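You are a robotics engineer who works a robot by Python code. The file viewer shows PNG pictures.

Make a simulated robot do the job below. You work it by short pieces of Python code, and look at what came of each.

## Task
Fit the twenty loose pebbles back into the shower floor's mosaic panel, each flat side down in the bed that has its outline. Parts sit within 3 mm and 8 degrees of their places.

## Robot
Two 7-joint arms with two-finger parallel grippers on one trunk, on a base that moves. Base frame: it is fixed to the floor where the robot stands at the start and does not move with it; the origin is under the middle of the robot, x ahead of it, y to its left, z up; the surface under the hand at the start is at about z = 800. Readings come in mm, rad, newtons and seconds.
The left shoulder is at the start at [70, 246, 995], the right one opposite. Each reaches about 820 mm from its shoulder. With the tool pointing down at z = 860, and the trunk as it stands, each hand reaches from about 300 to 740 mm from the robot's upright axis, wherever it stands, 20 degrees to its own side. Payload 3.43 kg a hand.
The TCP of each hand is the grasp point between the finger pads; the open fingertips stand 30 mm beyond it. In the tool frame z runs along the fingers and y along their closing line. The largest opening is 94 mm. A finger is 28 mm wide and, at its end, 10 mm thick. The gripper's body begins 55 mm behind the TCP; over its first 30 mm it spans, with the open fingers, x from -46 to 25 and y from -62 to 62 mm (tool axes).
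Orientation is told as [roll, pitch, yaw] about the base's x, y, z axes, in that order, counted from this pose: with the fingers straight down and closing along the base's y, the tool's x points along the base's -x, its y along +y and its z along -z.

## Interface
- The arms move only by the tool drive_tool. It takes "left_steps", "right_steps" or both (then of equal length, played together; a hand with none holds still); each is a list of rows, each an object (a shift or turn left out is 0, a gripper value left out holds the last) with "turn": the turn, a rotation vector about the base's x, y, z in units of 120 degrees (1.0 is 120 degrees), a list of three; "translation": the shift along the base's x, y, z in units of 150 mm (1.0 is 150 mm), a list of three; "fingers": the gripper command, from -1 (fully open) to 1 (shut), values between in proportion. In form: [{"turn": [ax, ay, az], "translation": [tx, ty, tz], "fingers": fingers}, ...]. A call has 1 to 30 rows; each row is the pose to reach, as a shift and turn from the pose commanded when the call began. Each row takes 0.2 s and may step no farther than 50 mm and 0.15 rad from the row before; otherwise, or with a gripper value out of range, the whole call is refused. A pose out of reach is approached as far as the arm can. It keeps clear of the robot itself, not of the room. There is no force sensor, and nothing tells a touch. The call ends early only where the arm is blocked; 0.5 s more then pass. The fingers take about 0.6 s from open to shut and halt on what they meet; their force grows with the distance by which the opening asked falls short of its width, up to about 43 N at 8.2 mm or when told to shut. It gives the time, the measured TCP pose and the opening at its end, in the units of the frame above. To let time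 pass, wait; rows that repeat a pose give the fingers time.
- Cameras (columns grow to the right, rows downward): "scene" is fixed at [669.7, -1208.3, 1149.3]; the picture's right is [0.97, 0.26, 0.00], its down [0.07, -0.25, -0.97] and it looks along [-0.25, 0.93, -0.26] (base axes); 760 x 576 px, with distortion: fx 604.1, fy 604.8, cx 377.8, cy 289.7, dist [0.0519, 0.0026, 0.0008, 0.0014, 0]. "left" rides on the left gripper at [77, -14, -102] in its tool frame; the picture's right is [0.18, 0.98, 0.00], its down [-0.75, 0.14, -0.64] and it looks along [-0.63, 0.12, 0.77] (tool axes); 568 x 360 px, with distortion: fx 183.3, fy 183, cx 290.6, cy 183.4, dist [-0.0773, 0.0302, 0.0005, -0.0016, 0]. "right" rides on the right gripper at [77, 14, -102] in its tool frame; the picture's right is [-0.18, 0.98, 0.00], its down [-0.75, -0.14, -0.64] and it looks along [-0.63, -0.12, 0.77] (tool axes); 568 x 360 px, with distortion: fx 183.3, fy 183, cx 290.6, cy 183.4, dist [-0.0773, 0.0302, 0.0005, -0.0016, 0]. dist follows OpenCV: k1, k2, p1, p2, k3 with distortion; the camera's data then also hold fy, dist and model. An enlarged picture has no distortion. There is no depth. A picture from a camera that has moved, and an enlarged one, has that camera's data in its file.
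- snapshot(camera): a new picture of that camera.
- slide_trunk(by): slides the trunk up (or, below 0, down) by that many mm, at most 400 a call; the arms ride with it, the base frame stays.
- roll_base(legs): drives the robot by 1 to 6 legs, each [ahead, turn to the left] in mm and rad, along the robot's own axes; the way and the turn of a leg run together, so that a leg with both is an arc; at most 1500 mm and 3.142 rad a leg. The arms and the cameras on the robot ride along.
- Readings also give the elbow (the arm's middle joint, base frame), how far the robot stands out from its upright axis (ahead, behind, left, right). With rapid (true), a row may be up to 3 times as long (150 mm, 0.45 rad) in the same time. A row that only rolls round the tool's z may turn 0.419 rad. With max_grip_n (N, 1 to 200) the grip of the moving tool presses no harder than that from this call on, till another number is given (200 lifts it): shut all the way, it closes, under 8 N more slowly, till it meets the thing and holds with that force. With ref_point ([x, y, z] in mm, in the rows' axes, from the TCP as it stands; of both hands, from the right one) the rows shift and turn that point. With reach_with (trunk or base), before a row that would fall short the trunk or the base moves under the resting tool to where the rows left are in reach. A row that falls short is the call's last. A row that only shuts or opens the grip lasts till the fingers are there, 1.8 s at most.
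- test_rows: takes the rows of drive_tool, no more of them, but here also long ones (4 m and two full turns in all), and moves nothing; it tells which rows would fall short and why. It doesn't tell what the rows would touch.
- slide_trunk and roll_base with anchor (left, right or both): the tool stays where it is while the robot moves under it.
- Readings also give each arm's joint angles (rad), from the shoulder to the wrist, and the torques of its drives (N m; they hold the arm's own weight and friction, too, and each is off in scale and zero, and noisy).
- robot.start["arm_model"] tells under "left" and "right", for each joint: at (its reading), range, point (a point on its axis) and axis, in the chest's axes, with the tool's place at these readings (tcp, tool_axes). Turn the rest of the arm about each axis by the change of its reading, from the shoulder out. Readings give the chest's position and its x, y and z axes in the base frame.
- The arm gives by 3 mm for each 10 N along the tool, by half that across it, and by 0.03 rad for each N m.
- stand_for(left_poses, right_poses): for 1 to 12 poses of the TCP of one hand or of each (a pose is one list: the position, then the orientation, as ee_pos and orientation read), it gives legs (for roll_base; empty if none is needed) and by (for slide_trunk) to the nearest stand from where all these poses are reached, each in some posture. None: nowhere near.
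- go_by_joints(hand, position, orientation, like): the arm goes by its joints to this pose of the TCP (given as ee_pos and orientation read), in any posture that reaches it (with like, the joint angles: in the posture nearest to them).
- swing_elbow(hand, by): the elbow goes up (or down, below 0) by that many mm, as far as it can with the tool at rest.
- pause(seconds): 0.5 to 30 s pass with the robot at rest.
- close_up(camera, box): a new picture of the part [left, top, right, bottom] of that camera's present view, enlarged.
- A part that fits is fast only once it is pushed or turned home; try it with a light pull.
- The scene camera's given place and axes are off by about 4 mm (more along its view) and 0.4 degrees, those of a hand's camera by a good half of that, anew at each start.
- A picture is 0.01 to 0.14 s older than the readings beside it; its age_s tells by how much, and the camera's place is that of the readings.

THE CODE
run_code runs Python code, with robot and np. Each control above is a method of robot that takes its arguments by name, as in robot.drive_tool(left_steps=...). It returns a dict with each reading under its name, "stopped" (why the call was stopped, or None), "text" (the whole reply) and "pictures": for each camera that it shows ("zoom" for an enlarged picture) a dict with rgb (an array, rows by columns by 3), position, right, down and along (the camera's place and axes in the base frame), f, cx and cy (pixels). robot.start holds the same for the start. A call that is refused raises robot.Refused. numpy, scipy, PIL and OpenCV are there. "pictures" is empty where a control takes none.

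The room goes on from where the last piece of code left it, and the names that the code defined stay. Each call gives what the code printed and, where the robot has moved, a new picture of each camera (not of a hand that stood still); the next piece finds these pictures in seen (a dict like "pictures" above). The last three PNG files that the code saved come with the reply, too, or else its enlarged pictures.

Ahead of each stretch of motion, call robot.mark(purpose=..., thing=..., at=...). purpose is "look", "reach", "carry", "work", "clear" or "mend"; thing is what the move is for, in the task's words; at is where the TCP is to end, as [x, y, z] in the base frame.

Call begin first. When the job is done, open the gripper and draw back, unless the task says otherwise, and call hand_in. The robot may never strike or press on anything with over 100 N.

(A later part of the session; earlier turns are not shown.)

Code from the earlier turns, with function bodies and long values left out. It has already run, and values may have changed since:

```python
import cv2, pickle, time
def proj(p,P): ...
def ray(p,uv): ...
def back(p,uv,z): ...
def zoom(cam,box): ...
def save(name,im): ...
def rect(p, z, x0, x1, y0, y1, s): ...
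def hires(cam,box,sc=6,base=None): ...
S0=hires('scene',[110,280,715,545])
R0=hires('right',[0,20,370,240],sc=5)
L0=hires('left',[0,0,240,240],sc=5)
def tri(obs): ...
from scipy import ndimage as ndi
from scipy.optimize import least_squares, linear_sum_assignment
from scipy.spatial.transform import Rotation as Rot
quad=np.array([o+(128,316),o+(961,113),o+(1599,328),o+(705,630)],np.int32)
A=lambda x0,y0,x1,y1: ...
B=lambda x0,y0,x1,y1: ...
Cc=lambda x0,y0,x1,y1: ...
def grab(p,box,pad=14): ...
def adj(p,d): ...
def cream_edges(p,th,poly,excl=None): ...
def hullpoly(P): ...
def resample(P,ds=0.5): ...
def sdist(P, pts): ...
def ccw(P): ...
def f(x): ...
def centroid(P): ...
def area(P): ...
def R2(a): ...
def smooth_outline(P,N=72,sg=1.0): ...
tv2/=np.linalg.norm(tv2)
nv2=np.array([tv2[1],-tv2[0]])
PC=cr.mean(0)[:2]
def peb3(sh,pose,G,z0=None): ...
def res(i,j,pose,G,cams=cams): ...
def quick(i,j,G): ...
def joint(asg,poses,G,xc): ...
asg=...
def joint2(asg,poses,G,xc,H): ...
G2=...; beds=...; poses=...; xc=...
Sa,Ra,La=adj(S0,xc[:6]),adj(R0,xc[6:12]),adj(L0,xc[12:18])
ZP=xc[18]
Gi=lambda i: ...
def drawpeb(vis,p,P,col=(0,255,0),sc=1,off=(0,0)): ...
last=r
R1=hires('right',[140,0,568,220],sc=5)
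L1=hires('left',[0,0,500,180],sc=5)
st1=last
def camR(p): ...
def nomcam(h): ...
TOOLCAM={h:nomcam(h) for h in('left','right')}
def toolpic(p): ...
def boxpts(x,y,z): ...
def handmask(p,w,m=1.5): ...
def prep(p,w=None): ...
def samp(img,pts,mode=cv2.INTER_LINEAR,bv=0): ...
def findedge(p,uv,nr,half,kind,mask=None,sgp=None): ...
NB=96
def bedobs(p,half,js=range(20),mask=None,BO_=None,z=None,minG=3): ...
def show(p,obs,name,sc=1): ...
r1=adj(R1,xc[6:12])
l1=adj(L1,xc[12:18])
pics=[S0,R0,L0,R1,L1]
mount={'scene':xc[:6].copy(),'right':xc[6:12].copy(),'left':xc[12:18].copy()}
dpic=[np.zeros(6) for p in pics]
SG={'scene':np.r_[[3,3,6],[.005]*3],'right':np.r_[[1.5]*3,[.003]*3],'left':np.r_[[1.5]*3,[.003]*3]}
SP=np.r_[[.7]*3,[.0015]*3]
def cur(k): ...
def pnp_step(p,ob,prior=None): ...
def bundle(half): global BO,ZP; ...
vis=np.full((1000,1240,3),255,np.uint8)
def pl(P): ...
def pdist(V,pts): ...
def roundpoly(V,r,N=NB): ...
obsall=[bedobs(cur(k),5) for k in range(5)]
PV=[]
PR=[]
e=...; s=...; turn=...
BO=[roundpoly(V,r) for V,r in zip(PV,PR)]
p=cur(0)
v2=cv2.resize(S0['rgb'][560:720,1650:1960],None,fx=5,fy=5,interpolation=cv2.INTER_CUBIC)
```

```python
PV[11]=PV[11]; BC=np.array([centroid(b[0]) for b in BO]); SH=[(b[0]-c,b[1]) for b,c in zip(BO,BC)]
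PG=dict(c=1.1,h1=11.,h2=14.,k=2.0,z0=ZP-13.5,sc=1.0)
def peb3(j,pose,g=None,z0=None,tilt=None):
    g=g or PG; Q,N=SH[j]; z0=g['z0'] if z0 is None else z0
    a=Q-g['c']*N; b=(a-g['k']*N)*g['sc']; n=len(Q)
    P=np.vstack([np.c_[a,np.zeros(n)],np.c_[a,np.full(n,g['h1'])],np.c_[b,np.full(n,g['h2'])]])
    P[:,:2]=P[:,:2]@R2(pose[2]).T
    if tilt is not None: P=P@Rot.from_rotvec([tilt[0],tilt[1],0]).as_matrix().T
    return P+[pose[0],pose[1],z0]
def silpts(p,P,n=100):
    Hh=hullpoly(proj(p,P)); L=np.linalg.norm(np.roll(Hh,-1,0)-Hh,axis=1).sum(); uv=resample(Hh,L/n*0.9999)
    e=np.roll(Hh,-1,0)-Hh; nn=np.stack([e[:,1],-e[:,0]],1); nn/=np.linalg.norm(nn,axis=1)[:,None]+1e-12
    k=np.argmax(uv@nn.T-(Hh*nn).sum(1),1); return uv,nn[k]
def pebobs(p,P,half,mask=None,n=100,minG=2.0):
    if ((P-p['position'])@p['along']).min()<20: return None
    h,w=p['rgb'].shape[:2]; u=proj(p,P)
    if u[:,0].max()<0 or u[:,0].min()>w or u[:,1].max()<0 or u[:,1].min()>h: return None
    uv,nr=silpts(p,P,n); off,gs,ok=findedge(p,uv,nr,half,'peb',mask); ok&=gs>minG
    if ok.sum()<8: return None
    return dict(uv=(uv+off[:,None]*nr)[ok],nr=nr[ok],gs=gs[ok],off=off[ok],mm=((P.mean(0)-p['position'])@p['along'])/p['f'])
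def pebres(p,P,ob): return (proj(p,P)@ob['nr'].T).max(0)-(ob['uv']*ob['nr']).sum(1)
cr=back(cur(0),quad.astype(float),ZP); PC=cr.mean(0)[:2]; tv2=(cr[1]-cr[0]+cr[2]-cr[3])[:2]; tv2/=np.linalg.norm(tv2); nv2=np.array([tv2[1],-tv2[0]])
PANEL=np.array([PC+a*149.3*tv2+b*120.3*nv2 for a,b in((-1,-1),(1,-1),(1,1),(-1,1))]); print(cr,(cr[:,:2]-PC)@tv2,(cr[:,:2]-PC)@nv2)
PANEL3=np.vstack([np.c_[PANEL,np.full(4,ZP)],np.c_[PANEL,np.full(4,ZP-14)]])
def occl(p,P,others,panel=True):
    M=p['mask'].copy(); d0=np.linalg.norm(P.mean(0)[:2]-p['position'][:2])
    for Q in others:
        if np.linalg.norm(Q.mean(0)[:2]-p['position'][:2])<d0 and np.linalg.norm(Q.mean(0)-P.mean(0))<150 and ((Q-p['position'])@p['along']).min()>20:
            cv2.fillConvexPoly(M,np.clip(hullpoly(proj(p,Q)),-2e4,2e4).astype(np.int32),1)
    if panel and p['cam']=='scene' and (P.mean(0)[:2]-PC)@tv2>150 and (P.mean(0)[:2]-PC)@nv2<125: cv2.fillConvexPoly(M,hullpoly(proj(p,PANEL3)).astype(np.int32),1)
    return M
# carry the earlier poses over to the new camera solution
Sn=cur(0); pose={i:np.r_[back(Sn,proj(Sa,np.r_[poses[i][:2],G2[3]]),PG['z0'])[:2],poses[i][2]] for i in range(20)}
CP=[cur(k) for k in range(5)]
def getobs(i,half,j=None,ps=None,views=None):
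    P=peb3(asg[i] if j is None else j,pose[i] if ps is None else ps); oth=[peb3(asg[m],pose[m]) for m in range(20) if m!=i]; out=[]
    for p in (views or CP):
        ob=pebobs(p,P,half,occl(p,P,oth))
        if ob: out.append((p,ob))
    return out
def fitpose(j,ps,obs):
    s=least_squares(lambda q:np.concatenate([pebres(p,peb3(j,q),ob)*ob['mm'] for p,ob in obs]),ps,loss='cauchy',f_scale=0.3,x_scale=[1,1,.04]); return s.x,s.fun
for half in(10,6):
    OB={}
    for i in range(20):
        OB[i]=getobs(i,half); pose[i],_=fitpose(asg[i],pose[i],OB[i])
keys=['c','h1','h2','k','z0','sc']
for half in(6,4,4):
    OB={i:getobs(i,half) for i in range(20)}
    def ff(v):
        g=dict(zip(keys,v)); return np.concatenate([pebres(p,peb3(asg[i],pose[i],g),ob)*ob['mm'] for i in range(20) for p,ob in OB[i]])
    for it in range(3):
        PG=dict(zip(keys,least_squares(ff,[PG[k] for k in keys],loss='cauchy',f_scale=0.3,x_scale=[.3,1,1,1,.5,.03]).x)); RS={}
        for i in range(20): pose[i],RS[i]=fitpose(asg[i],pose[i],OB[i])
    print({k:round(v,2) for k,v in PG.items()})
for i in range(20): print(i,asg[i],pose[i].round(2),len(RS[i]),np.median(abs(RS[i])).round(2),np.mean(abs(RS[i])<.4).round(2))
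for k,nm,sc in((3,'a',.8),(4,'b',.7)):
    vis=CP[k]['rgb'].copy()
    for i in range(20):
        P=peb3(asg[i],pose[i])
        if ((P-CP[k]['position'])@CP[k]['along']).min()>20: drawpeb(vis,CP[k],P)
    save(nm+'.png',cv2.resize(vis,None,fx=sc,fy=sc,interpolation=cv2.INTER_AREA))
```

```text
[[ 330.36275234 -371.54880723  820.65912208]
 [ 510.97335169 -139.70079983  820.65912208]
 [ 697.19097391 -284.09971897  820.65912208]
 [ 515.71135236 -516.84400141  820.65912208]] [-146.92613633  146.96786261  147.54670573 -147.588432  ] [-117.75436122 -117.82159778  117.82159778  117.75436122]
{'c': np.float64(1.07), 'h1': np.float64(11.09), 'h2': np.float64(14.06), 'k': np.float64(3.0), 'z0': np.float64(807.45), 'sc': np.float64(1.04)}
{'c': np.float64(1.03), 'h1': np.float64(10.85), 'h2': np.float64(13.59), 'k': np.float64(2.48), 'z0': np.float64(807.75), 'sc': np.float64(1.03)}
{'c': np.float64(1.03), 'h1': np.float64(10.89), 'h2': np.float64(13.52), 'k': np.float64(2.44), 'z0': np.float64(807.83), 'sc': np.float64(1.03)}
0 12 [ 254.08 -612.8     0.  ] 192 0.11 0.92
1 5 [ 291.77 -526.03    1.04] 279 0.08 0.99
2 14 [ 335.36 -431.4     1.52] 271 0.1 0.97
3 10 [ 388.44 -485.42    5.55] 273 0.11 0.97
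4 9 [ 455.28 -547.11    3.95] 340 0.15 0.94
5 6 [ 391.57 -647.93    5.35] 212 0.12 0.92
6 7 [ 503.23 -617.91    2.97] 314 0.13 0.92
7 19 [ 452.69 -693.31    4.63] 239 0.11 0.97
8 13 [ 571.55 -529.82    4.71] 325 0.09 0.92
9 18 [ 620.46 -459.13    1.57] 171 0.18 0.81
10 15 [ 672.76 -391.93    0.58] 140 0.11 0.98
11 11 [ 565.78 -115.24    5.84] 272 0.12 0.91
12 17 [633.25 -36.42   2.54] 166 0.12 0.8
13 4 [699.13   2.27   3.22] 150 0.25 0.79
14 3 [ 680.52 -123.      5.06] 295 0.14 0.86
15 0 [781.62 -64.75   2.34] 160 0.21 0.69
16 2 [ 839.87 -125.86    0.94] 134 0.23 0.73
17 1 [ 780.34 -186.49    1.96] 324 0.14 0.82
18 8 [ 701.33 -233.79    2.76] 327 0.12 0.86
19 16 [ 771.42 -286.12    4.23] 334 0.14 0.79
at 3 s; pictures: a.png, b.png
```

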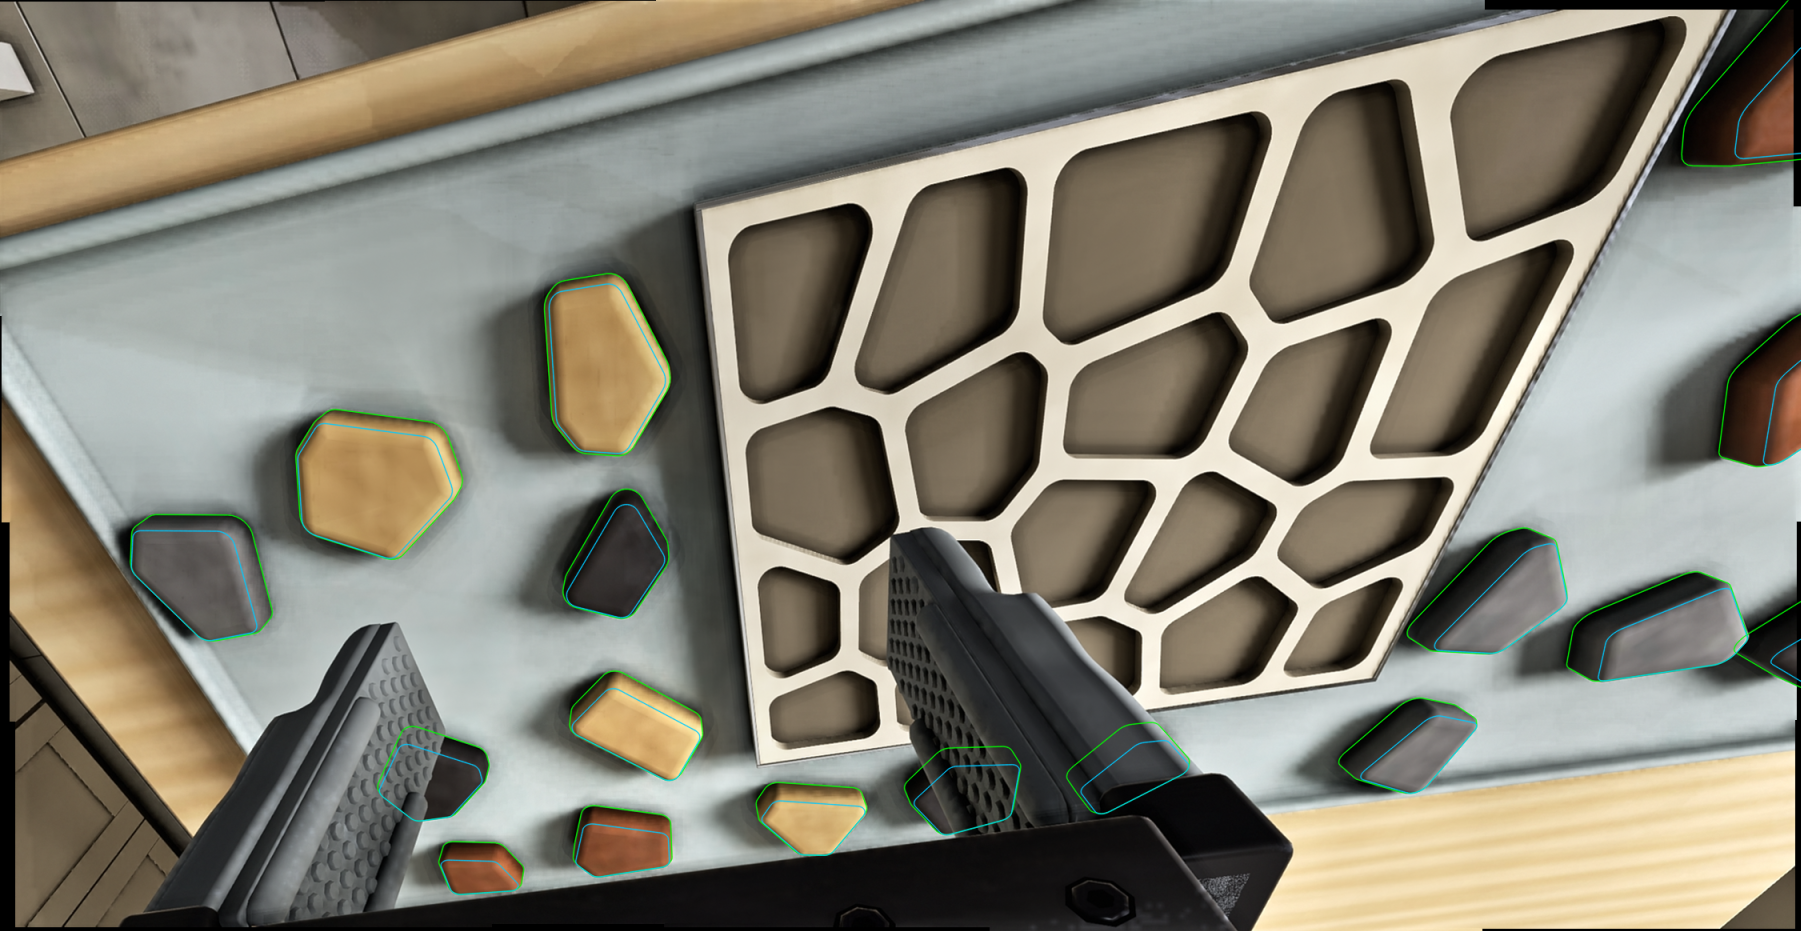

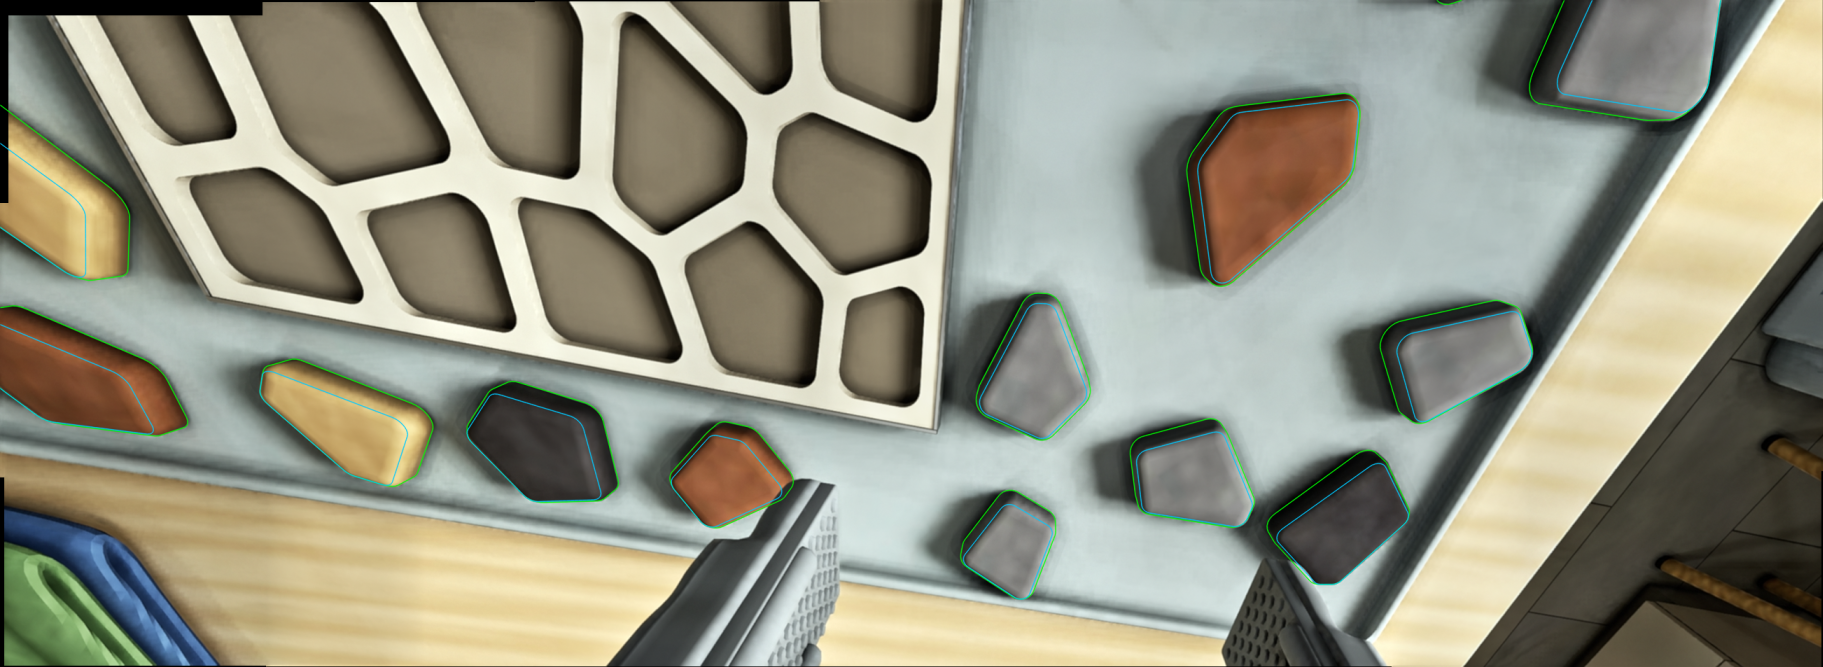

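```python
def W2(a,b): return PC+np.asarray(a)[...,None]*tv2+np.asarray(b)[...,None]*nv2   # a: to the left, b: ahead
def ab(P): P=np.asarray(P)[...,:2]-PC; return np.stack([P@tv2,P@nv2],-1)
def rect2(p,z,a0,a1,b0,b1,s):
    A_,B_=np.meshgrid(a1-(np.arange(int((a1-a0)*s))+.5)/s,b1-(np.arange(int((b1-b0)*s))+.5)/s)
    uv=proj(p,np.concatenate([W2(A_,B_),np.full(A_.shape+(1,),z)],-1)); return samp(p['rgb'],uv,cv2.INTER_CUBIC)
def grid(im,a0,a1,b0,b1,s,st=20):
    for a in range(int(np.ceil(a0/st))*st,int(a1),st):
        x=int((a1-a)*s); cv2.line(im,(x,0),(x,8),(255,0,0),1); cv2.putText(im,str(a),(x-12,20),0,.35,(255,0,0),1)
    for b in range(int(np.ceil(b0/st))*st,int(b1),st):
        y=int((b1-b)*s); cv2.line(im,(0,y),(8,y),(255,0,0),1); cv2.putText(im,str(b),(10,y+4),0,.35,(255,0,0),1)
    return im
for nm,ks,bx in(('a',(4,0),(120,450,-160,250,2.6)),('b',(3,0),(-450,-120,-160,250,2.6))):
    ims=[]
    for k in ks:
        im=grid(rect2(CP[k],PG['z0']+9,*bx),*bx)
        for i in range(20):
            q=ab(peb3(asg[i],pose[i])[:NB]); cv2.polylines(im,[np.stack([(bx[1]-q[:,0])*bx[4],(bx[3]-q[:,1])*bx[4]],1).astype(np.int32)],True,(0,255,0),1)
        ims.append(im)
    save(nm+'.png',np.hstack(ims))
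```

```text
at 3 s; pictures: a.png, b.png
```

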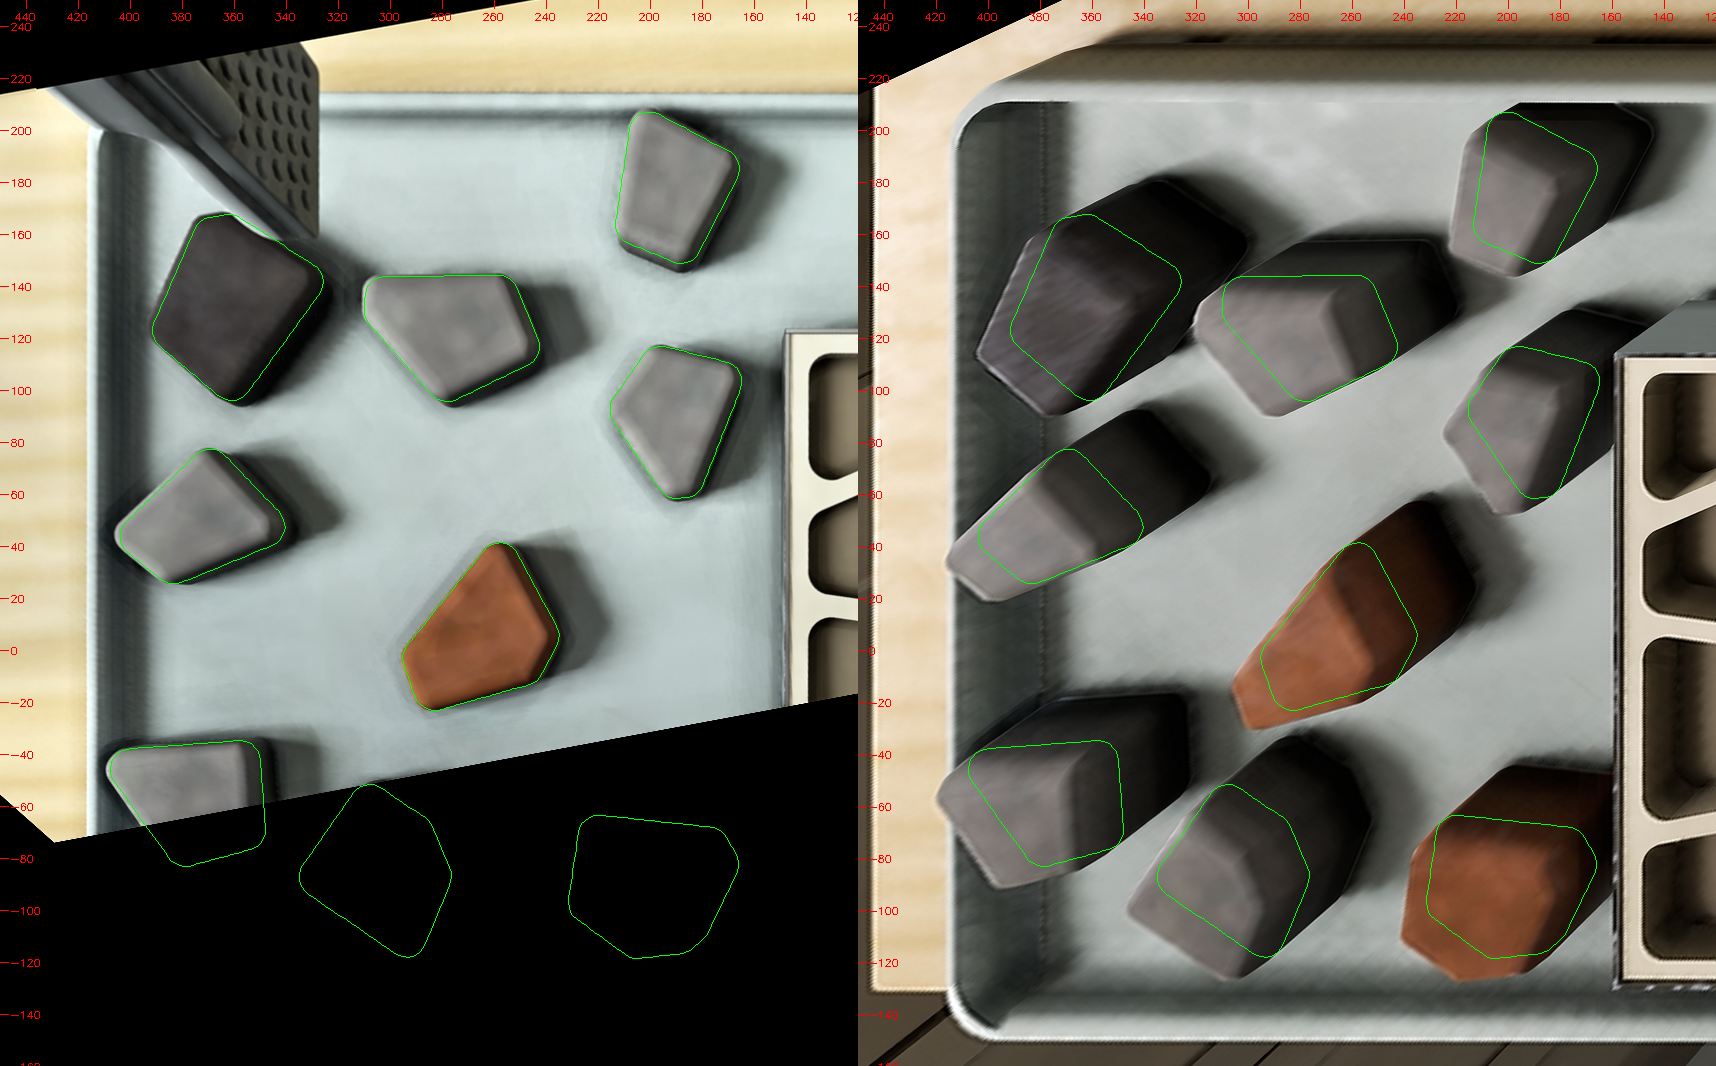

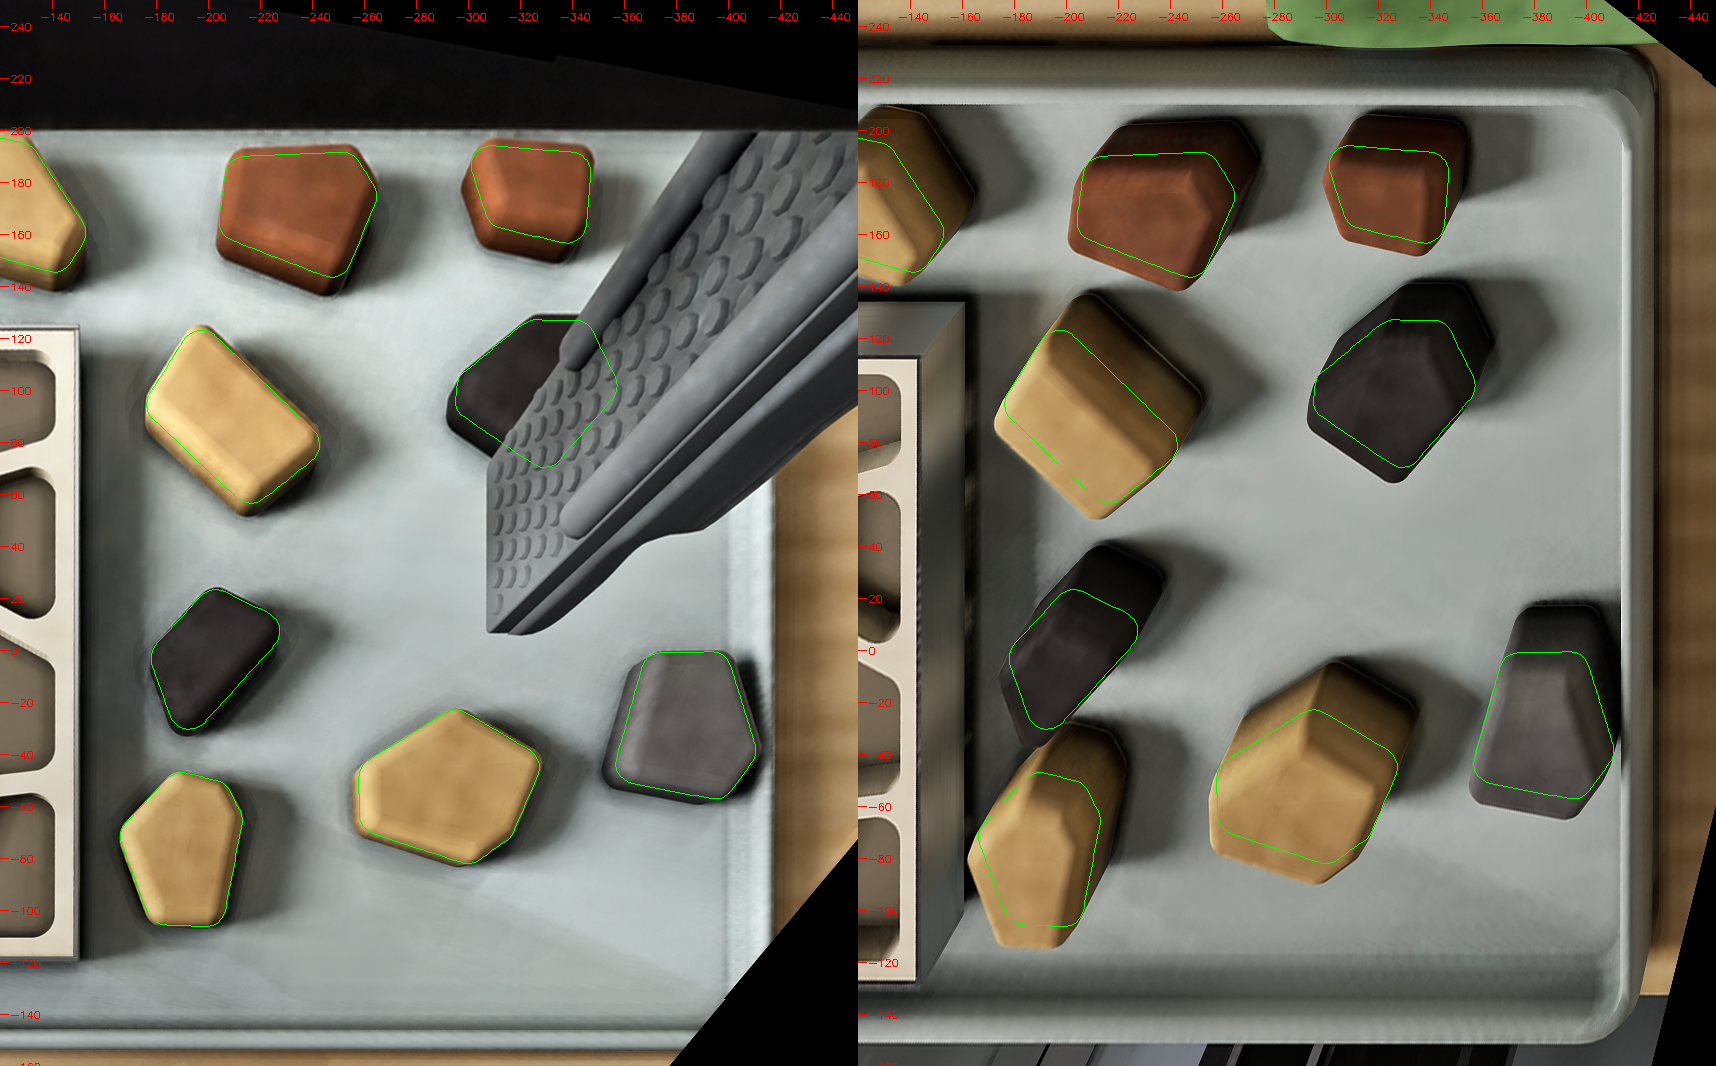

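```python
PG.update(c=1.03,h1=10.9,h2=13.9,k=2.9,sc=1.0)
peb_of={asg[i]:i for i in range(20)}
OUT=[roundpoly(PV[j],PR[j]-PG['c'],240)[0] for j in range(20)]   # pebble outlines in their beds (world)
def rectpoly(c,ex,ey,x0,x1,y0,y1):
    return ccw(np.array([c+ex*a+ey*b for a,b in((x0,y0),(x1,y0),(x1,y1),(x0,y1))]))
def gap(Rp,P):
    # clearance (neg: overlap) between a convex quad and a dense convex outline
    if np.linalg.norm(Rp.mean(0)-P.mean(0))>85: return 30.
    return min(pdist(Rp,P).min(), pdist(P[::4],Rp).min())
def fingers(c,yaw,w,th=10.):
    ex=np.array([np.cos(yaw),np.sin(yaw)]); ey=np.array([-ex[1],ex[0]])
    return [rectpoly(c,ex,ey,-14,14,w/2,w/2+th),rectpoly(c,ex,ey,-14,14,-w/2-th,-w/2)]
def cands(j):
    V=PV[j]; P=OUT[j]; out=[]
    for k in range(len(V)):
        a,b=V[k],V[(k+1)%len(V)]; L=np.linalg.norm(b-a)
        if L<8: continue
        ex=(b-a)/L; ey=np.array([-ex[1],ex[0]]); X=(P-a)@ex; Y=(P-a)@ey; y0=Y.min(); com=(BC[j]-a)@ex
        for s in np.arange(-12,L+12.1,1.0):
            f0,f1=max(0,s-14),min(L,s+14)
            if f1-f0<8: continue
            m=np.abs(X-s)<=14; y1=Y[m].max(); t=m&(Y>y1-0.12); x0,x1=X[t].min(),X[t].max()
            kk=np.where(m)[0][np.argmax(Y[m])]; d=P[(kk+1)%240]-P[kk-1]; al=np.degrees(abs(np.arctan(d@ey/(d@ex))))
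            edge=abs(X[kk]-s)>13.0
            if not edge: al=0.
            xm=np.clip((f0+f1)/2,x0,x1); marg=min(xm-f0,f1-xm)
            if marg<-1.5 or al>14: continue
            off=abs(xm-com)
            q=al*0.35+max(0,4-marg)*0.8+max(0,off-6)*0.25+max(0,18-(f1-f0))*0.15+abs(s-com)*0.03+(1.0 if edge and al>2 else 0)
            out.append(dict(j=j,k=k,c=a+ex*s+ey*(y0+y1)/2,yaw=np.arctan2(ex[1],ex[0]),w=y1-y0,al=al,marg=marg,off=off,span=f1-f0,q=q,s=s))
    return out
CA={j:cands(j) for j in range(20)}
def topick(g):
    i=peb_of[g['j']]; ps=pose[i]; return R2(ps[2])@(g['c']-BC[g['j']])+ps[:2], g['yaw']+ps[2]
LOOSE={asg[i]:(OUT[asg[i]]-BC[asg[i]])@R2(pose[i][2]).T+pose[i][:2] for i in range(20)}
PANd=resample(ccw(PANEL),1.0)
for j in range(20):
    for g in CA[j]:
        F=fingers(g['c'],g['yaw'],g['w'])
        g['gb']=np.array([[gap(f_,OUT[m]) if m!=j else 30 for m in range(20)] for f_ in F])
        c,y=topick(g); F=fingers(c,y,g['w'],10+3.5)
        g['gl']=np.array([min(gap(f_,LOOSE[m]) for f_ in F) if m!=j else 30 for m in range(20)])
        q=ab(np.vstack(F)); g['gt']=min(407-np.abs(q[:,0]).max(),206-q[:,1].max(),q[:,1].min()+144,min(pdist(f_,PANd).min() for f_ in F))
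    ok=[g for g in CA[j] if g['gt']>1.5]
    print(j,peb_of[j],len(CA[j]),len(ok),end=' | ')
    for k in sorted(set(g['k'] for g in ok)):
        g=min([g for g in ok if g['k']==k],key=lambda g:g['q']); print(f"k{k} q{g['q']:.1f} w{g['w']:.0f} bl{np.where(g['gb'].min(0)<3)[0].tolist()} lo{np.where(g['gl']<1.5)[0].tolist()}",end='; ')
    print()
```

```text
0 15 120 66 | k0 q1.0 w44 bl[1] lo[]; k1 q5.9 w52 bl[1, 5] lo[]; k2 q5.1 w46 bl[1] lo[]; k3 q7.1 w52 bl[1, 5] lo[]; 
1 17 62 62 | k0 q0.0 w52 bl[6] lo[]; k3 q0.0 w48 bl[0, 2, 6] lo[]; 
2 16 200 141 | k0 q3.6 w54 bl[7] lo[]; k1 q2.1 w62 bl[1, 3] lo[]; k2 q2.5 w54 bl[7] lo[]; k3 q2.1 w62 bl[1, 3] lo[]; 
3 14 131 131 | k0 q8.8 w48 bl[4, 7, 8] lo[]; k2 q2.5 w61 bl[8] lo[]; k3 q0.0 w47 bl[2, 4, 7] lo[]; k4 q1.0 w60 bl[8] lo[]; k5 q5.3 w56 bl[2, 4] lo[]; 
4 13 114 60 | k0 q7.9 w47 bl[9] lo[]; k2 q0.0 w47 bl[9] lo[]; k4 q1.8 w52 bl[3, 9] lo[]; 
5 1 149 149 | k0 q8.2 w56 bl[6] lo[]; k1 q0.0 w55 bl[1, 10] lo[]; k2 q4.7 w70 bl[0, 11] lo[]; k3 q0.0 w55 bl[6] lo[]; k4 q5.0 w55 bl[0, 1, 10] lo[]; k5 q3.4 w64 bl[0, 10, 11] lo[]; 
6 5 168 168 | k0 q0.4 w57 bl[1, 5, 7, 12] lo[]; k1 q1.5 w50 bl[5, 7] lo[]; k3 q0.0 w56 bl[1, 11, 12] lo[]; k4 q4.3 w50 bl[5, 7] lo[]; k5 q0.0 w60 bl[1, 2, 11] lo[]; 
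7 6 112 42 | k0 q0.0 w58 bl[6, 8] lo[]; k3 q1.1 w59 bl[3, 6, 8] lo[]; k4 q4.3 w47 bl[3, 12, 13] lo[]; 
8 18 121 66 | k0 q0.0 w44 bl[7, 9] lo[]; k1 q0.0 w56 bl[3, 13, 14] lo[]; k3 q0.2 w51 bl[3, 9, 13] lo[]; 
9 4 181 181 | k0 q0.2 w40 bl[8] lo[]; k1 q0.0 w67 bl[4, 14] lo[]; k2 q0.2 w40 bl[8] lo[]; k3 q0.2 w67 bl[4, 14] lo[]; 
10 3 142 142 | k0 q0.1 w34 bl[11] lo[]; k1 q0.7 w51 bl[5, 15] lo[]; k3 q0.0 w34 bl[11] lo[]; k4 q0.0 w54 bl[5, 15] lo[14]; 
11 11 134 109 | k1 q0.0 w53 bl[5, 6, 16] lo[]; k2 q1.0 w63 bl[10, 12] lo[]; k3 q4.3 w60 bl[6, 15, 16] lo[]; k4 q8.7 w54 bl[5, 16] lo[]; k6 q0.2 w62 bl[10, 12] lo[]; 
12 0 134 45 | k1 q0.0 w56 bl[7, 17] lo[]; k4 q3.5 w57 bl[7, 17] lo[]; 
13 8 123 30 | k0 q0.3 w51 bl[7, 12, 18] lo[]; k2 q0.0 w56 bl[8, 17] lo[]; k4 q4.0 w56 bl[8, 17] lo[]; 
14 2 132 93 | k0 q0.0 w47 bl[8, 9, 19] lo[]; k1 q0.4 w59 bl[13, 18] lo[]; k2 q0.1 w45 bl[9, 18, 19] lo[]; k4 q0.9 w59 bl[13] lo[]; k5 q5.2 w52 bl[9, 18] lo[]; 
15 10 115 65 | k0 q0.4 w53 bl[16] lo[]; k2 q5.8 w43 bl[10] lo[]; k3 q2.9 w53 bl[16] lo[]; k4 q0.6 w41 bl[10] lo[]; 
16 19 108 15 | k1 q0.7 w44 bl[11] lo[]; 
17 12 181 181 | k0 q1.1 w55 bl[16, 18] lo[]; k1 q2.2 w55 bl[13] lo[]; k2 q0.3 w50 bl[12, 13] lo[]; k3 q4.4 w56 bl[16, 18] lo[]; k4 q0.0 w50 bl[12, 13] lo[]; 
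18 9 149 55 | k1 q0.0 w58 bl[14, 17] lo[]; k2 q0.0 w58 bl[13] lo[]; k5 q0.0 w57 bl[13, 14] lo[]; 
19 7 129 31 | k1 q0.1 w44 bl[14] lo[]; k3 q2.6 w46 bl[14] lo[];
at 3 s; pictures: none, as the robot has not moved
```

```python
HD=-0.663
# commanded poses: position, yaw, opening
cmd={h:dict(p=np.array(last[h+'_ee_pos']),yaw=HD,w=94.) for h in('left','right')}
def row(h,p,yaw,w=None,c=None):
    c=c or cmd[h]; r={'translation':[float(x) for x in (np.asarray(p)-c['p'])/150],'turn':[0.,0.,float((yaw-c['yaw'])/(2*np.pi/3))]}
    if w is not None: r['fingers']=float(np.clip(1-w/47,-1,1))
    return r
def tst(h,seq):
    r=robot.test_rows(**{h+'_steps':[row(h,p,y) for p,y in seq]}); return r
r=tst('right',[(np.r_[BC[19],850],HD+a) for a in np.radians([0,45,90,135,170])]); print(r['text']); print([k for k in r])
r=tst('right',[(np.r_[BC[19],850],HD+a) for a in np.radians([0,-30,-60,-90,-120])]); print(r['text'])
r=tst('left',[(np.r_[BC[15],850],HD+a) for a in np.radians([0,30,60,90,120])]); print(r['text'])
```

```text
right hand would fall short: row 1, 2, 3, 4, 5 (row 1: the arm would meet the other arm; short by 46.0 mm and 0.0 rad; the last pose is in reach with the trunk moved by 100.0 mm; with reach_with the robot looks for a place from which the rows are in reach)
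['stopped', 'text', 'right hand would fall short', 'pictures']
right hand would fall short: row 1, 2, 3, 4, 5 (row 1: the arm would meet the other arm; short by 46.0 mm and 0.0 rad; the last pose is in reach with the trunk moved by 100.0 mm; with reach_with the robot looks for a place from which the rows are in reach)
left hand would fall short: row 5 (row 5: the arm would meet the robot's body; short by 0.0 mm and 0.384 rad; another posture of the arm reaches the last pose; with reach_with the robot looks for a place from which the rows are in reach)
at 3 s; pictures: scene
```

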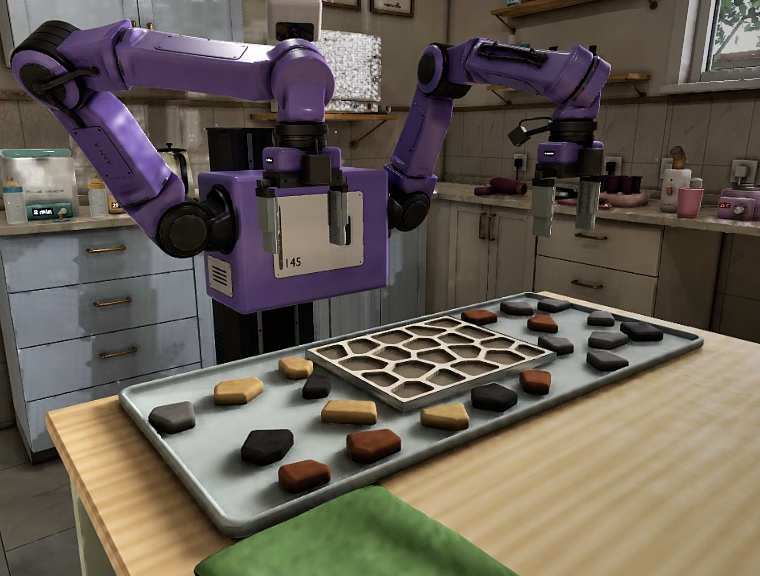

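```python
import re
other={'left':'right','right':'left'}; PARK={'left':np.r_[W2(330,0),900],'right':np.r_[W2(-330,0),900]}
def tst2(h,seq):
    o_=other[h]; seq=[(cmd[h]['p'],cmd[h]['yaw'])]+list(seq)
    r=robot.test_rows(**{h+'_steps':[row(h,p,y) for p,y in seq],o_+'_steps':[row(o_,PARK[o_],HD)]*len(seq)})
    t=r.get(h+' hand would fall short','')
    m=re.match(r'row ([\d, ]+)',str(t)); return (int(m.group(1).split(',')[0])-2 if m else None),r['text']
def yawrange(h,xy,z=845):
    out=[];why=[]
    for sg in(-1,1):
        an=sg*np.arange(0,241,15); k,t=tst2(h,[(np.r_[xy,z],HD+np.radians(a)) for a in an])
        out.append(an[-1] if k is None else (an[k-1] if k>0 else None)); m=re.search(r'\(row \d+: ([^;]*)',t); why.append(m.group(1)[:40] if m else '')
    return out,why
ARM={i:('right' if i<=9 else 'left') for i in range(20)}
t0=time.time(); YR={}
for i in range(20):
    h=ARM[i]; a,wa=yawrange(h,pose[i][:2]); b,wb=yawrange(h,BC[asg[i]]); YR[i]=(a,b)
    print(i,h,'pick',a,'place',b,'theta',round(np.degrees((pose[i][2]+np.pi)%(2*np.pi)-np.pi)),wa,wb)
    if time.time()-t0>400: break
print(time.time()-t0)
```

```text
0 right pick [np.int64(-105), np.int64(240)] place [np.int64(-120), np.int64(240)] theta 0 ['joint 1, 7 at its end (1 is at the shoul', ''] ["the arm would meet the robot's body", '']
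1 right pick [np.int64(-120), np.int64(240)] place [np.int64(-150), np.int64(240)] theta 60 ['joint 1, 7 at its end (1 is at the shoul', ''] ["the arm would meet the robot's body", '']
2 right pick [np.int64(-135), np.int64(240)] place [np.int64(-90), np.int64(240)] theta 87 ['joint 1, 7 at its end (1 is at the shoul', ''] ["the arm would meet the robot's body", '']
3 right pick [np.int64(-165), np.int64(240)] place [np.int64(-150), np.int64(240)] theta -42 ["the arm would meet the robot's body", ''] ["the arm would meet the robot's body", '']
4 right pick [np.int64(-165), np.int64(240)] place [np.int64(-75), np.int64(240)] theta -134 ["the arm would meet the robot's body", ''] ["the arm would meet the robot's body", '']
5 right pick [np.int64(-180), np.int64(240)] place [np.int64(-135), np.int64(240)] theta -53 ["the arm would meet the robot's body", ''] ["the arm would meet the robot's body", '']
6 right pick [np.int64(-165), np.int64(240)] place [np.int64(-120), np.int64(240)] theta 170 ["the arm would meet the robot's body", ''] ["the arm would meet the robot's body", '']
7 right pick [np.int64(-180), np.int64(240)] place [np.int64(-90), np.int64(240)] theta -95 ['joint 2, 7 at its end (1 is at the shoul', ''] ["the arm would meet the robot's body", '']
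8 right pick [np.int64(-135), np.int64(240)] place [np.int64(-105), np.int64(240)] theta -90 ["the arm would meet the robot's body", ''] ["the arm would meet the robot's body", '']
9 right pick [np.int64(-120), np.int64(240)] place [np.int64(-105), np.int64(240)] theta 90 ["the arm would meet the robot's body", ''] ["the arm would meet the robot's body", '']
10 left pick [np.int64(-240), np.int64(135)] place [np.int64(-240), np.int64(90)] theta 33 ['', "the arm would meet the robot's body"] ['', "the arm would meet the robot's body"]
11 left pick [np.int64(-240), np.int64(120)] place [np.int64(-240), np.int64(105)] theta -25 ['', 'joint 1, 7 at its end (1 is at the shoul'] ['', "the arm would meet the robot's body"]
12 left pick [np.int64(-240), np.int64(90)] place [np.int64(-240), np.int64(120)] theta 145 ['', 'joint 1, 7 at its end (1 is at the shoul'] ['', "the arm would meet the robot's body"]
13 left pick [np.int64(-240), np.int64(210)] place [np.int64(-240), np.int64(120)] theta -176 ['', "the arm would meet the robot's body"] ['', 'joint 1, 7 at its end (1 is at the shoul']
14 left pick [np.int64(-240), np.int64(180)] place [np.int64(-240), np.int64(135)] theta -70 ['', "the arm would meet the robot's body"] ['', 'joint 1, 7 at its end (1 is at the shoul']
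15 left pick [np.int64(-240), np.int64(195)] place [np.int64(-240), np.int64(75)] theta 134 ['', "the arm would meet the robot's body"] ['', "the arm would meet the robot's body"]
16 left pick [np.int64(-240), np.int64(180)] place [np.int64(-240), np.int64(120)] theta 54 ['', 'joint 7 at its end (1 is at the shoulder'] ['', "the arm would meet the robot's body"]
17 left pick [np.int64(-240), np.int64(165)] place [np.int64(-240), np.int64(90)] theta 112 ['', "the arm would meet the robot's body"] ['', "the arm would meet the robot's body"]
18 left pick [np.int64(-240), np.int64(165)] place [np.int64(-240), np.int64(135)] theta 158 ['', "the arm would meet the robot's body"] ['', "the arm would meet the robot's body"]
19 left pick [np.int64(-240), np.int64(150)] place [np.int64(-240), np.int64(105)] theta -118 ['', "the arm would meet the robot's body"] ['', "the arm would meet the robot's body"]
44.69762063026428
at 3 s; pictures: scene
```

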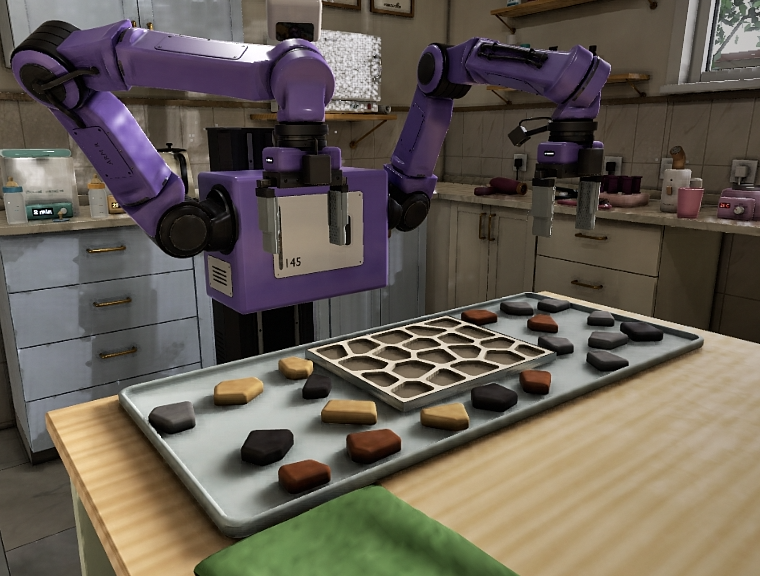

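```python
wrap=lambda a:(a+np.pi)%(2*np.pi)-np.pi
LIM={'right':np.radians([-62,205]),'left':np.radians([-205,62])}
def yawopts(g):
    i=peb_of[g['j']]; lo,hi=LIM[ARM[i]]; th=wrap(pose[i][2]); out=[]
    for k in range(-4,5):
        yp=g['yaw']-HD+k*np.pi
        for t in(th,th-np.sign(th)*2*np.pi):
            if abs(t)<np.radians(200) and lo<=yp<=hi and lo<=yp+t<=hi: out.append((yp+t,yp))
    return out
TAB={}
for j in range(20):
    L=[g for g in CA[j] if g['gt']>1.5 and yawopts(g)]
    for g in L: g['yo']=yawopts(g)
    TAB[j]=dict(L=L,q=np.array([g['q']+max(0,4-g['gt'])*.4 for g in L]),gb=np.array([g['gb'] for g in L]),gl=np.array([g['gl'] for g in L]))
    TAB[j]['rel']=[m for m in range(20) if TAB[j]['gb'][:,:,m].min()<4 or TAB[j]['gl'][:,m].min()<4]
memo={}
def best(j,placed):
    T=TAB[j]; key=(j,tuple(m in placed for m in T['rel']))
    if key not in memo:
        pm=np.array([m in placed for m in range(20)])
        gb=np.where(pm,T['gb'],30).min(2); gl=np.where(~pm,T['gl'],30).min(1)
        lane=np.where(gb>=3.5,0,np.where(gb>=2.5,(3.5-gb)*.6,np.where(gb>=-0.1,2.0+(2.5-gb)*.8,30+(-gb))))
        c=T['q']+lane.sum(1)+3*((gb<2.5).sum(1)==2)+np.where(gl<1.0,40,np.maximum(0,4-gl)*.4); k=np.argmin(c); memo[key]=(c[k],k,gb[k],gl[k])
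    return memo[key]
def total(od):
    pl_=set(); c=0
    for n,j in enumerate(od):
        c+=best(j,pl_)[0]; pl_.add(j)
        if n and ARM[peb_of[j]]!=ARM[peb_of[od[n-1]]]: c+=0.15
    return c
rng=np.random.default_rng(0); RES=[]; t0=time.time()
for rep in range(10):
    od=list(rng.permutation(20)); c=total(od); bo=(c,od)
    for it in range(25000):
        T=4*(0.02/4)**(it/25000); n=od[:]; a,b=rng.integers(20,size=2)
        if rng.random()<.7: n.insert(b,n.pop(a))
        else:
            l=rng.integers(2,5); seg=n[a:a+l]; del n[a:a+l]; n[b:b]=seg
        cn=total(n)
        if cn<c or rng.random()<np.exp((c-cn)/T):
            od,c=n,cn
            if c<bo[0]: bo=(c,od)
    RES.append(bo)
RES.sort(key=lambda a:a[0]); print([round(r[0],1) for r in RES],time.time()-t0)
def report(od):
    pl_=set(); PL=[]
    for j in od:
        c,k,gb,gl=best(j,pl_); g=TAB[j]['L'][k]; pl_.add(j); PL.append(dict(g,gaps=gb))
        print(f"bed {j:2d} peb {peb_of[j]:2d} {ARM[peb_of[j]]:5s} k{g['k']} c{c:.1f} w{g['w']:.0f} al{g['al']:.0f} marg{g['marg']:.0f} off{g['off']:.0f} span{g['span']:.0f} gaps{gb.round(1)} loose{gl:.0f} tray{g['gt']:.0f}",np.degrees(g['yo']).round().tolist())
    return PL
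PLAN=report(RES[0][1])
def drawplan(PLAN):
    vis=np.full((1100,1340,3),255,np.uint8); pl=lambda P:np.stack([670-4*ab(P)[...,0],550-4*ab(P)[...,1]],-1)
    for n,g in enumerate(PLAN):
        j=g['j']; col=tuple(int(x) for x in cv2.applyColorMap(np.uint8([[n*12]]),cv2.COLORMAP_JET)[0,0]*.8)
        cv2.polylines(vis,[pl(OUT[j]).astype(np.int32)],True,col,2,cv2.LINE_AA); cv2.putText(vis,f'{n}:b{j}',tuple((pl(BC[j])-(35,0)).astype(int)),0,.8,col,2)
        for f_ in fingers(g['c'],g['yaw'],g['w']): cv2.polylines(vis,[pl(f_).astype(np.int32)],True,col,1,cv2.LINE_AA)
    save('a.png',vis)
drawplan(PLAN)
```

```text
[np.float64(30.3), np.float64(30.3), np.float64(30.3), np.float64(30.3), np.float64(31.1), np.float64(31.7), np.float64(32.0), np.float64(32.0), np.float64(32.0), np.float64(32.0)] 12.900197267532349
bed 15 peb 10 left  k0 c0.4 w53 al0 marg5 off8 span20 gaps[30. 30.] loose18 tray4 [[-141.0, -175.0], [39.0, 5.0]]
bed  4 peb 13 left  k4 c2.7 w52 al0 marg3 off1 span16 gaps[30. 30.] loose11 tray2 [[36.0, -149.0], [-144.0, 31.0]]
bed 16 peb 19 left  k1 c0.7 w44 al0 marg5 off9 span28 gaps[30. 30.] loose30 tray10 [[-188.0, -71.0]]
bed 11 peb 11 left  k6 c0.2 w62 al0 marg8 off7 span22 gaps[11.5 16.3] loose28 tray7 [[-26.0, -0.0]]
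bed  2 peb 16 left  k3 c2.1 w62 al0 marg4 off14 span28 gaps[30. 30.] loose7 tray13 [[-123.0, -177.0], [57.0, 3.0]]
bed  3 peb 14 left  k4 c1.0 w60 al0 marg7 off7 span13 gaps[27.8 10.2] loose28 tray71 [[-160.0, -90.0]]
bed  0 peb 15 left  k0 c1.0 w44 al0 marg4 off10 span28 gaps[30.  29.5] loose30 tray7 [[-68.0, -202.0]]
bed  1 peb 17 left  k0 c0.0 w52 al0 marg12 off1 span26 gaps[ 4.  14.2] loose30 tray45 [[41.0, -71.0]]
bed 10 peb  3 right k1 c1.0 w51 al0 marg3 off1 span21 gaps[ 3.9 15.1] loose15 tray16 [[20.0, 62.0]]
bed 19 peb  7 right k1 c0.1 w44 al0 marg6 off3 span17 gaps[30. 30.] loose24 tray4 [[18.0, 113.0]]
bed  5 peb  1 right k3 c0.0 w55 al0 marg11 off3 span28 gaps[11.1 11.8] loose30 tray49 [[72.0, 12.0]]
bed 14 peb  2 right k1 c0.4 w59 al0 marg5 off1 span15 gaps[30. 14.] loose30 tray24 [[87.0, -0.0]]
bed 18 peb  9 right k2 c0.0 w58 al0 marg11 off1 span25 gaps[ 4.1 18.3] loose17 tray7 [[33.0, -57.0]]
bed 13 peb  8 right k2 c0.0 w56 al0 marg14 off1 span27 gaps[ 6.6 14.1] loose30 tray4 [[-33.0, 56.0]]
bed  8 peb 18 left  k0 c0.0 w44 al0 marg11 off3 span28 gaps[ 5.  20.2] loose30 tray5 [[-21.0, -179.0]]
bed  7 peb  6 right k0 c3.8 w58 al0 marg11 off2 span25 gaps[3.5 0.3] loose30 tray6 [[157.0, -13.0], [-23.0, 167.0]]
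bed  9 peb  4 right k2 c4.0 w40 al1 marg10 off3 span28 gaps[30.   0.3] loose30 tray26 [[47.0, 181.0]]
bed  6 peb  5 right k3 c4.3 w56 al0 marg4 off0 span21 gaps[3.2 0.3] loose30 tray52 [[56.0, 109.0]]
bed 12 peb  0 right k1 c3.9 w56 al0 marg6 off4 span27 gaps[10.   0.2] loose30 tray4 [[79.0, 79.0]]
bed 17 peb 12 left  k4 c3.9 w50 al0 marg14 off1 span28 gaps[ 0.2 22.1] loose30 tray22 [[55.0, -90.0]]
at 3 s; pictures: a.png
```

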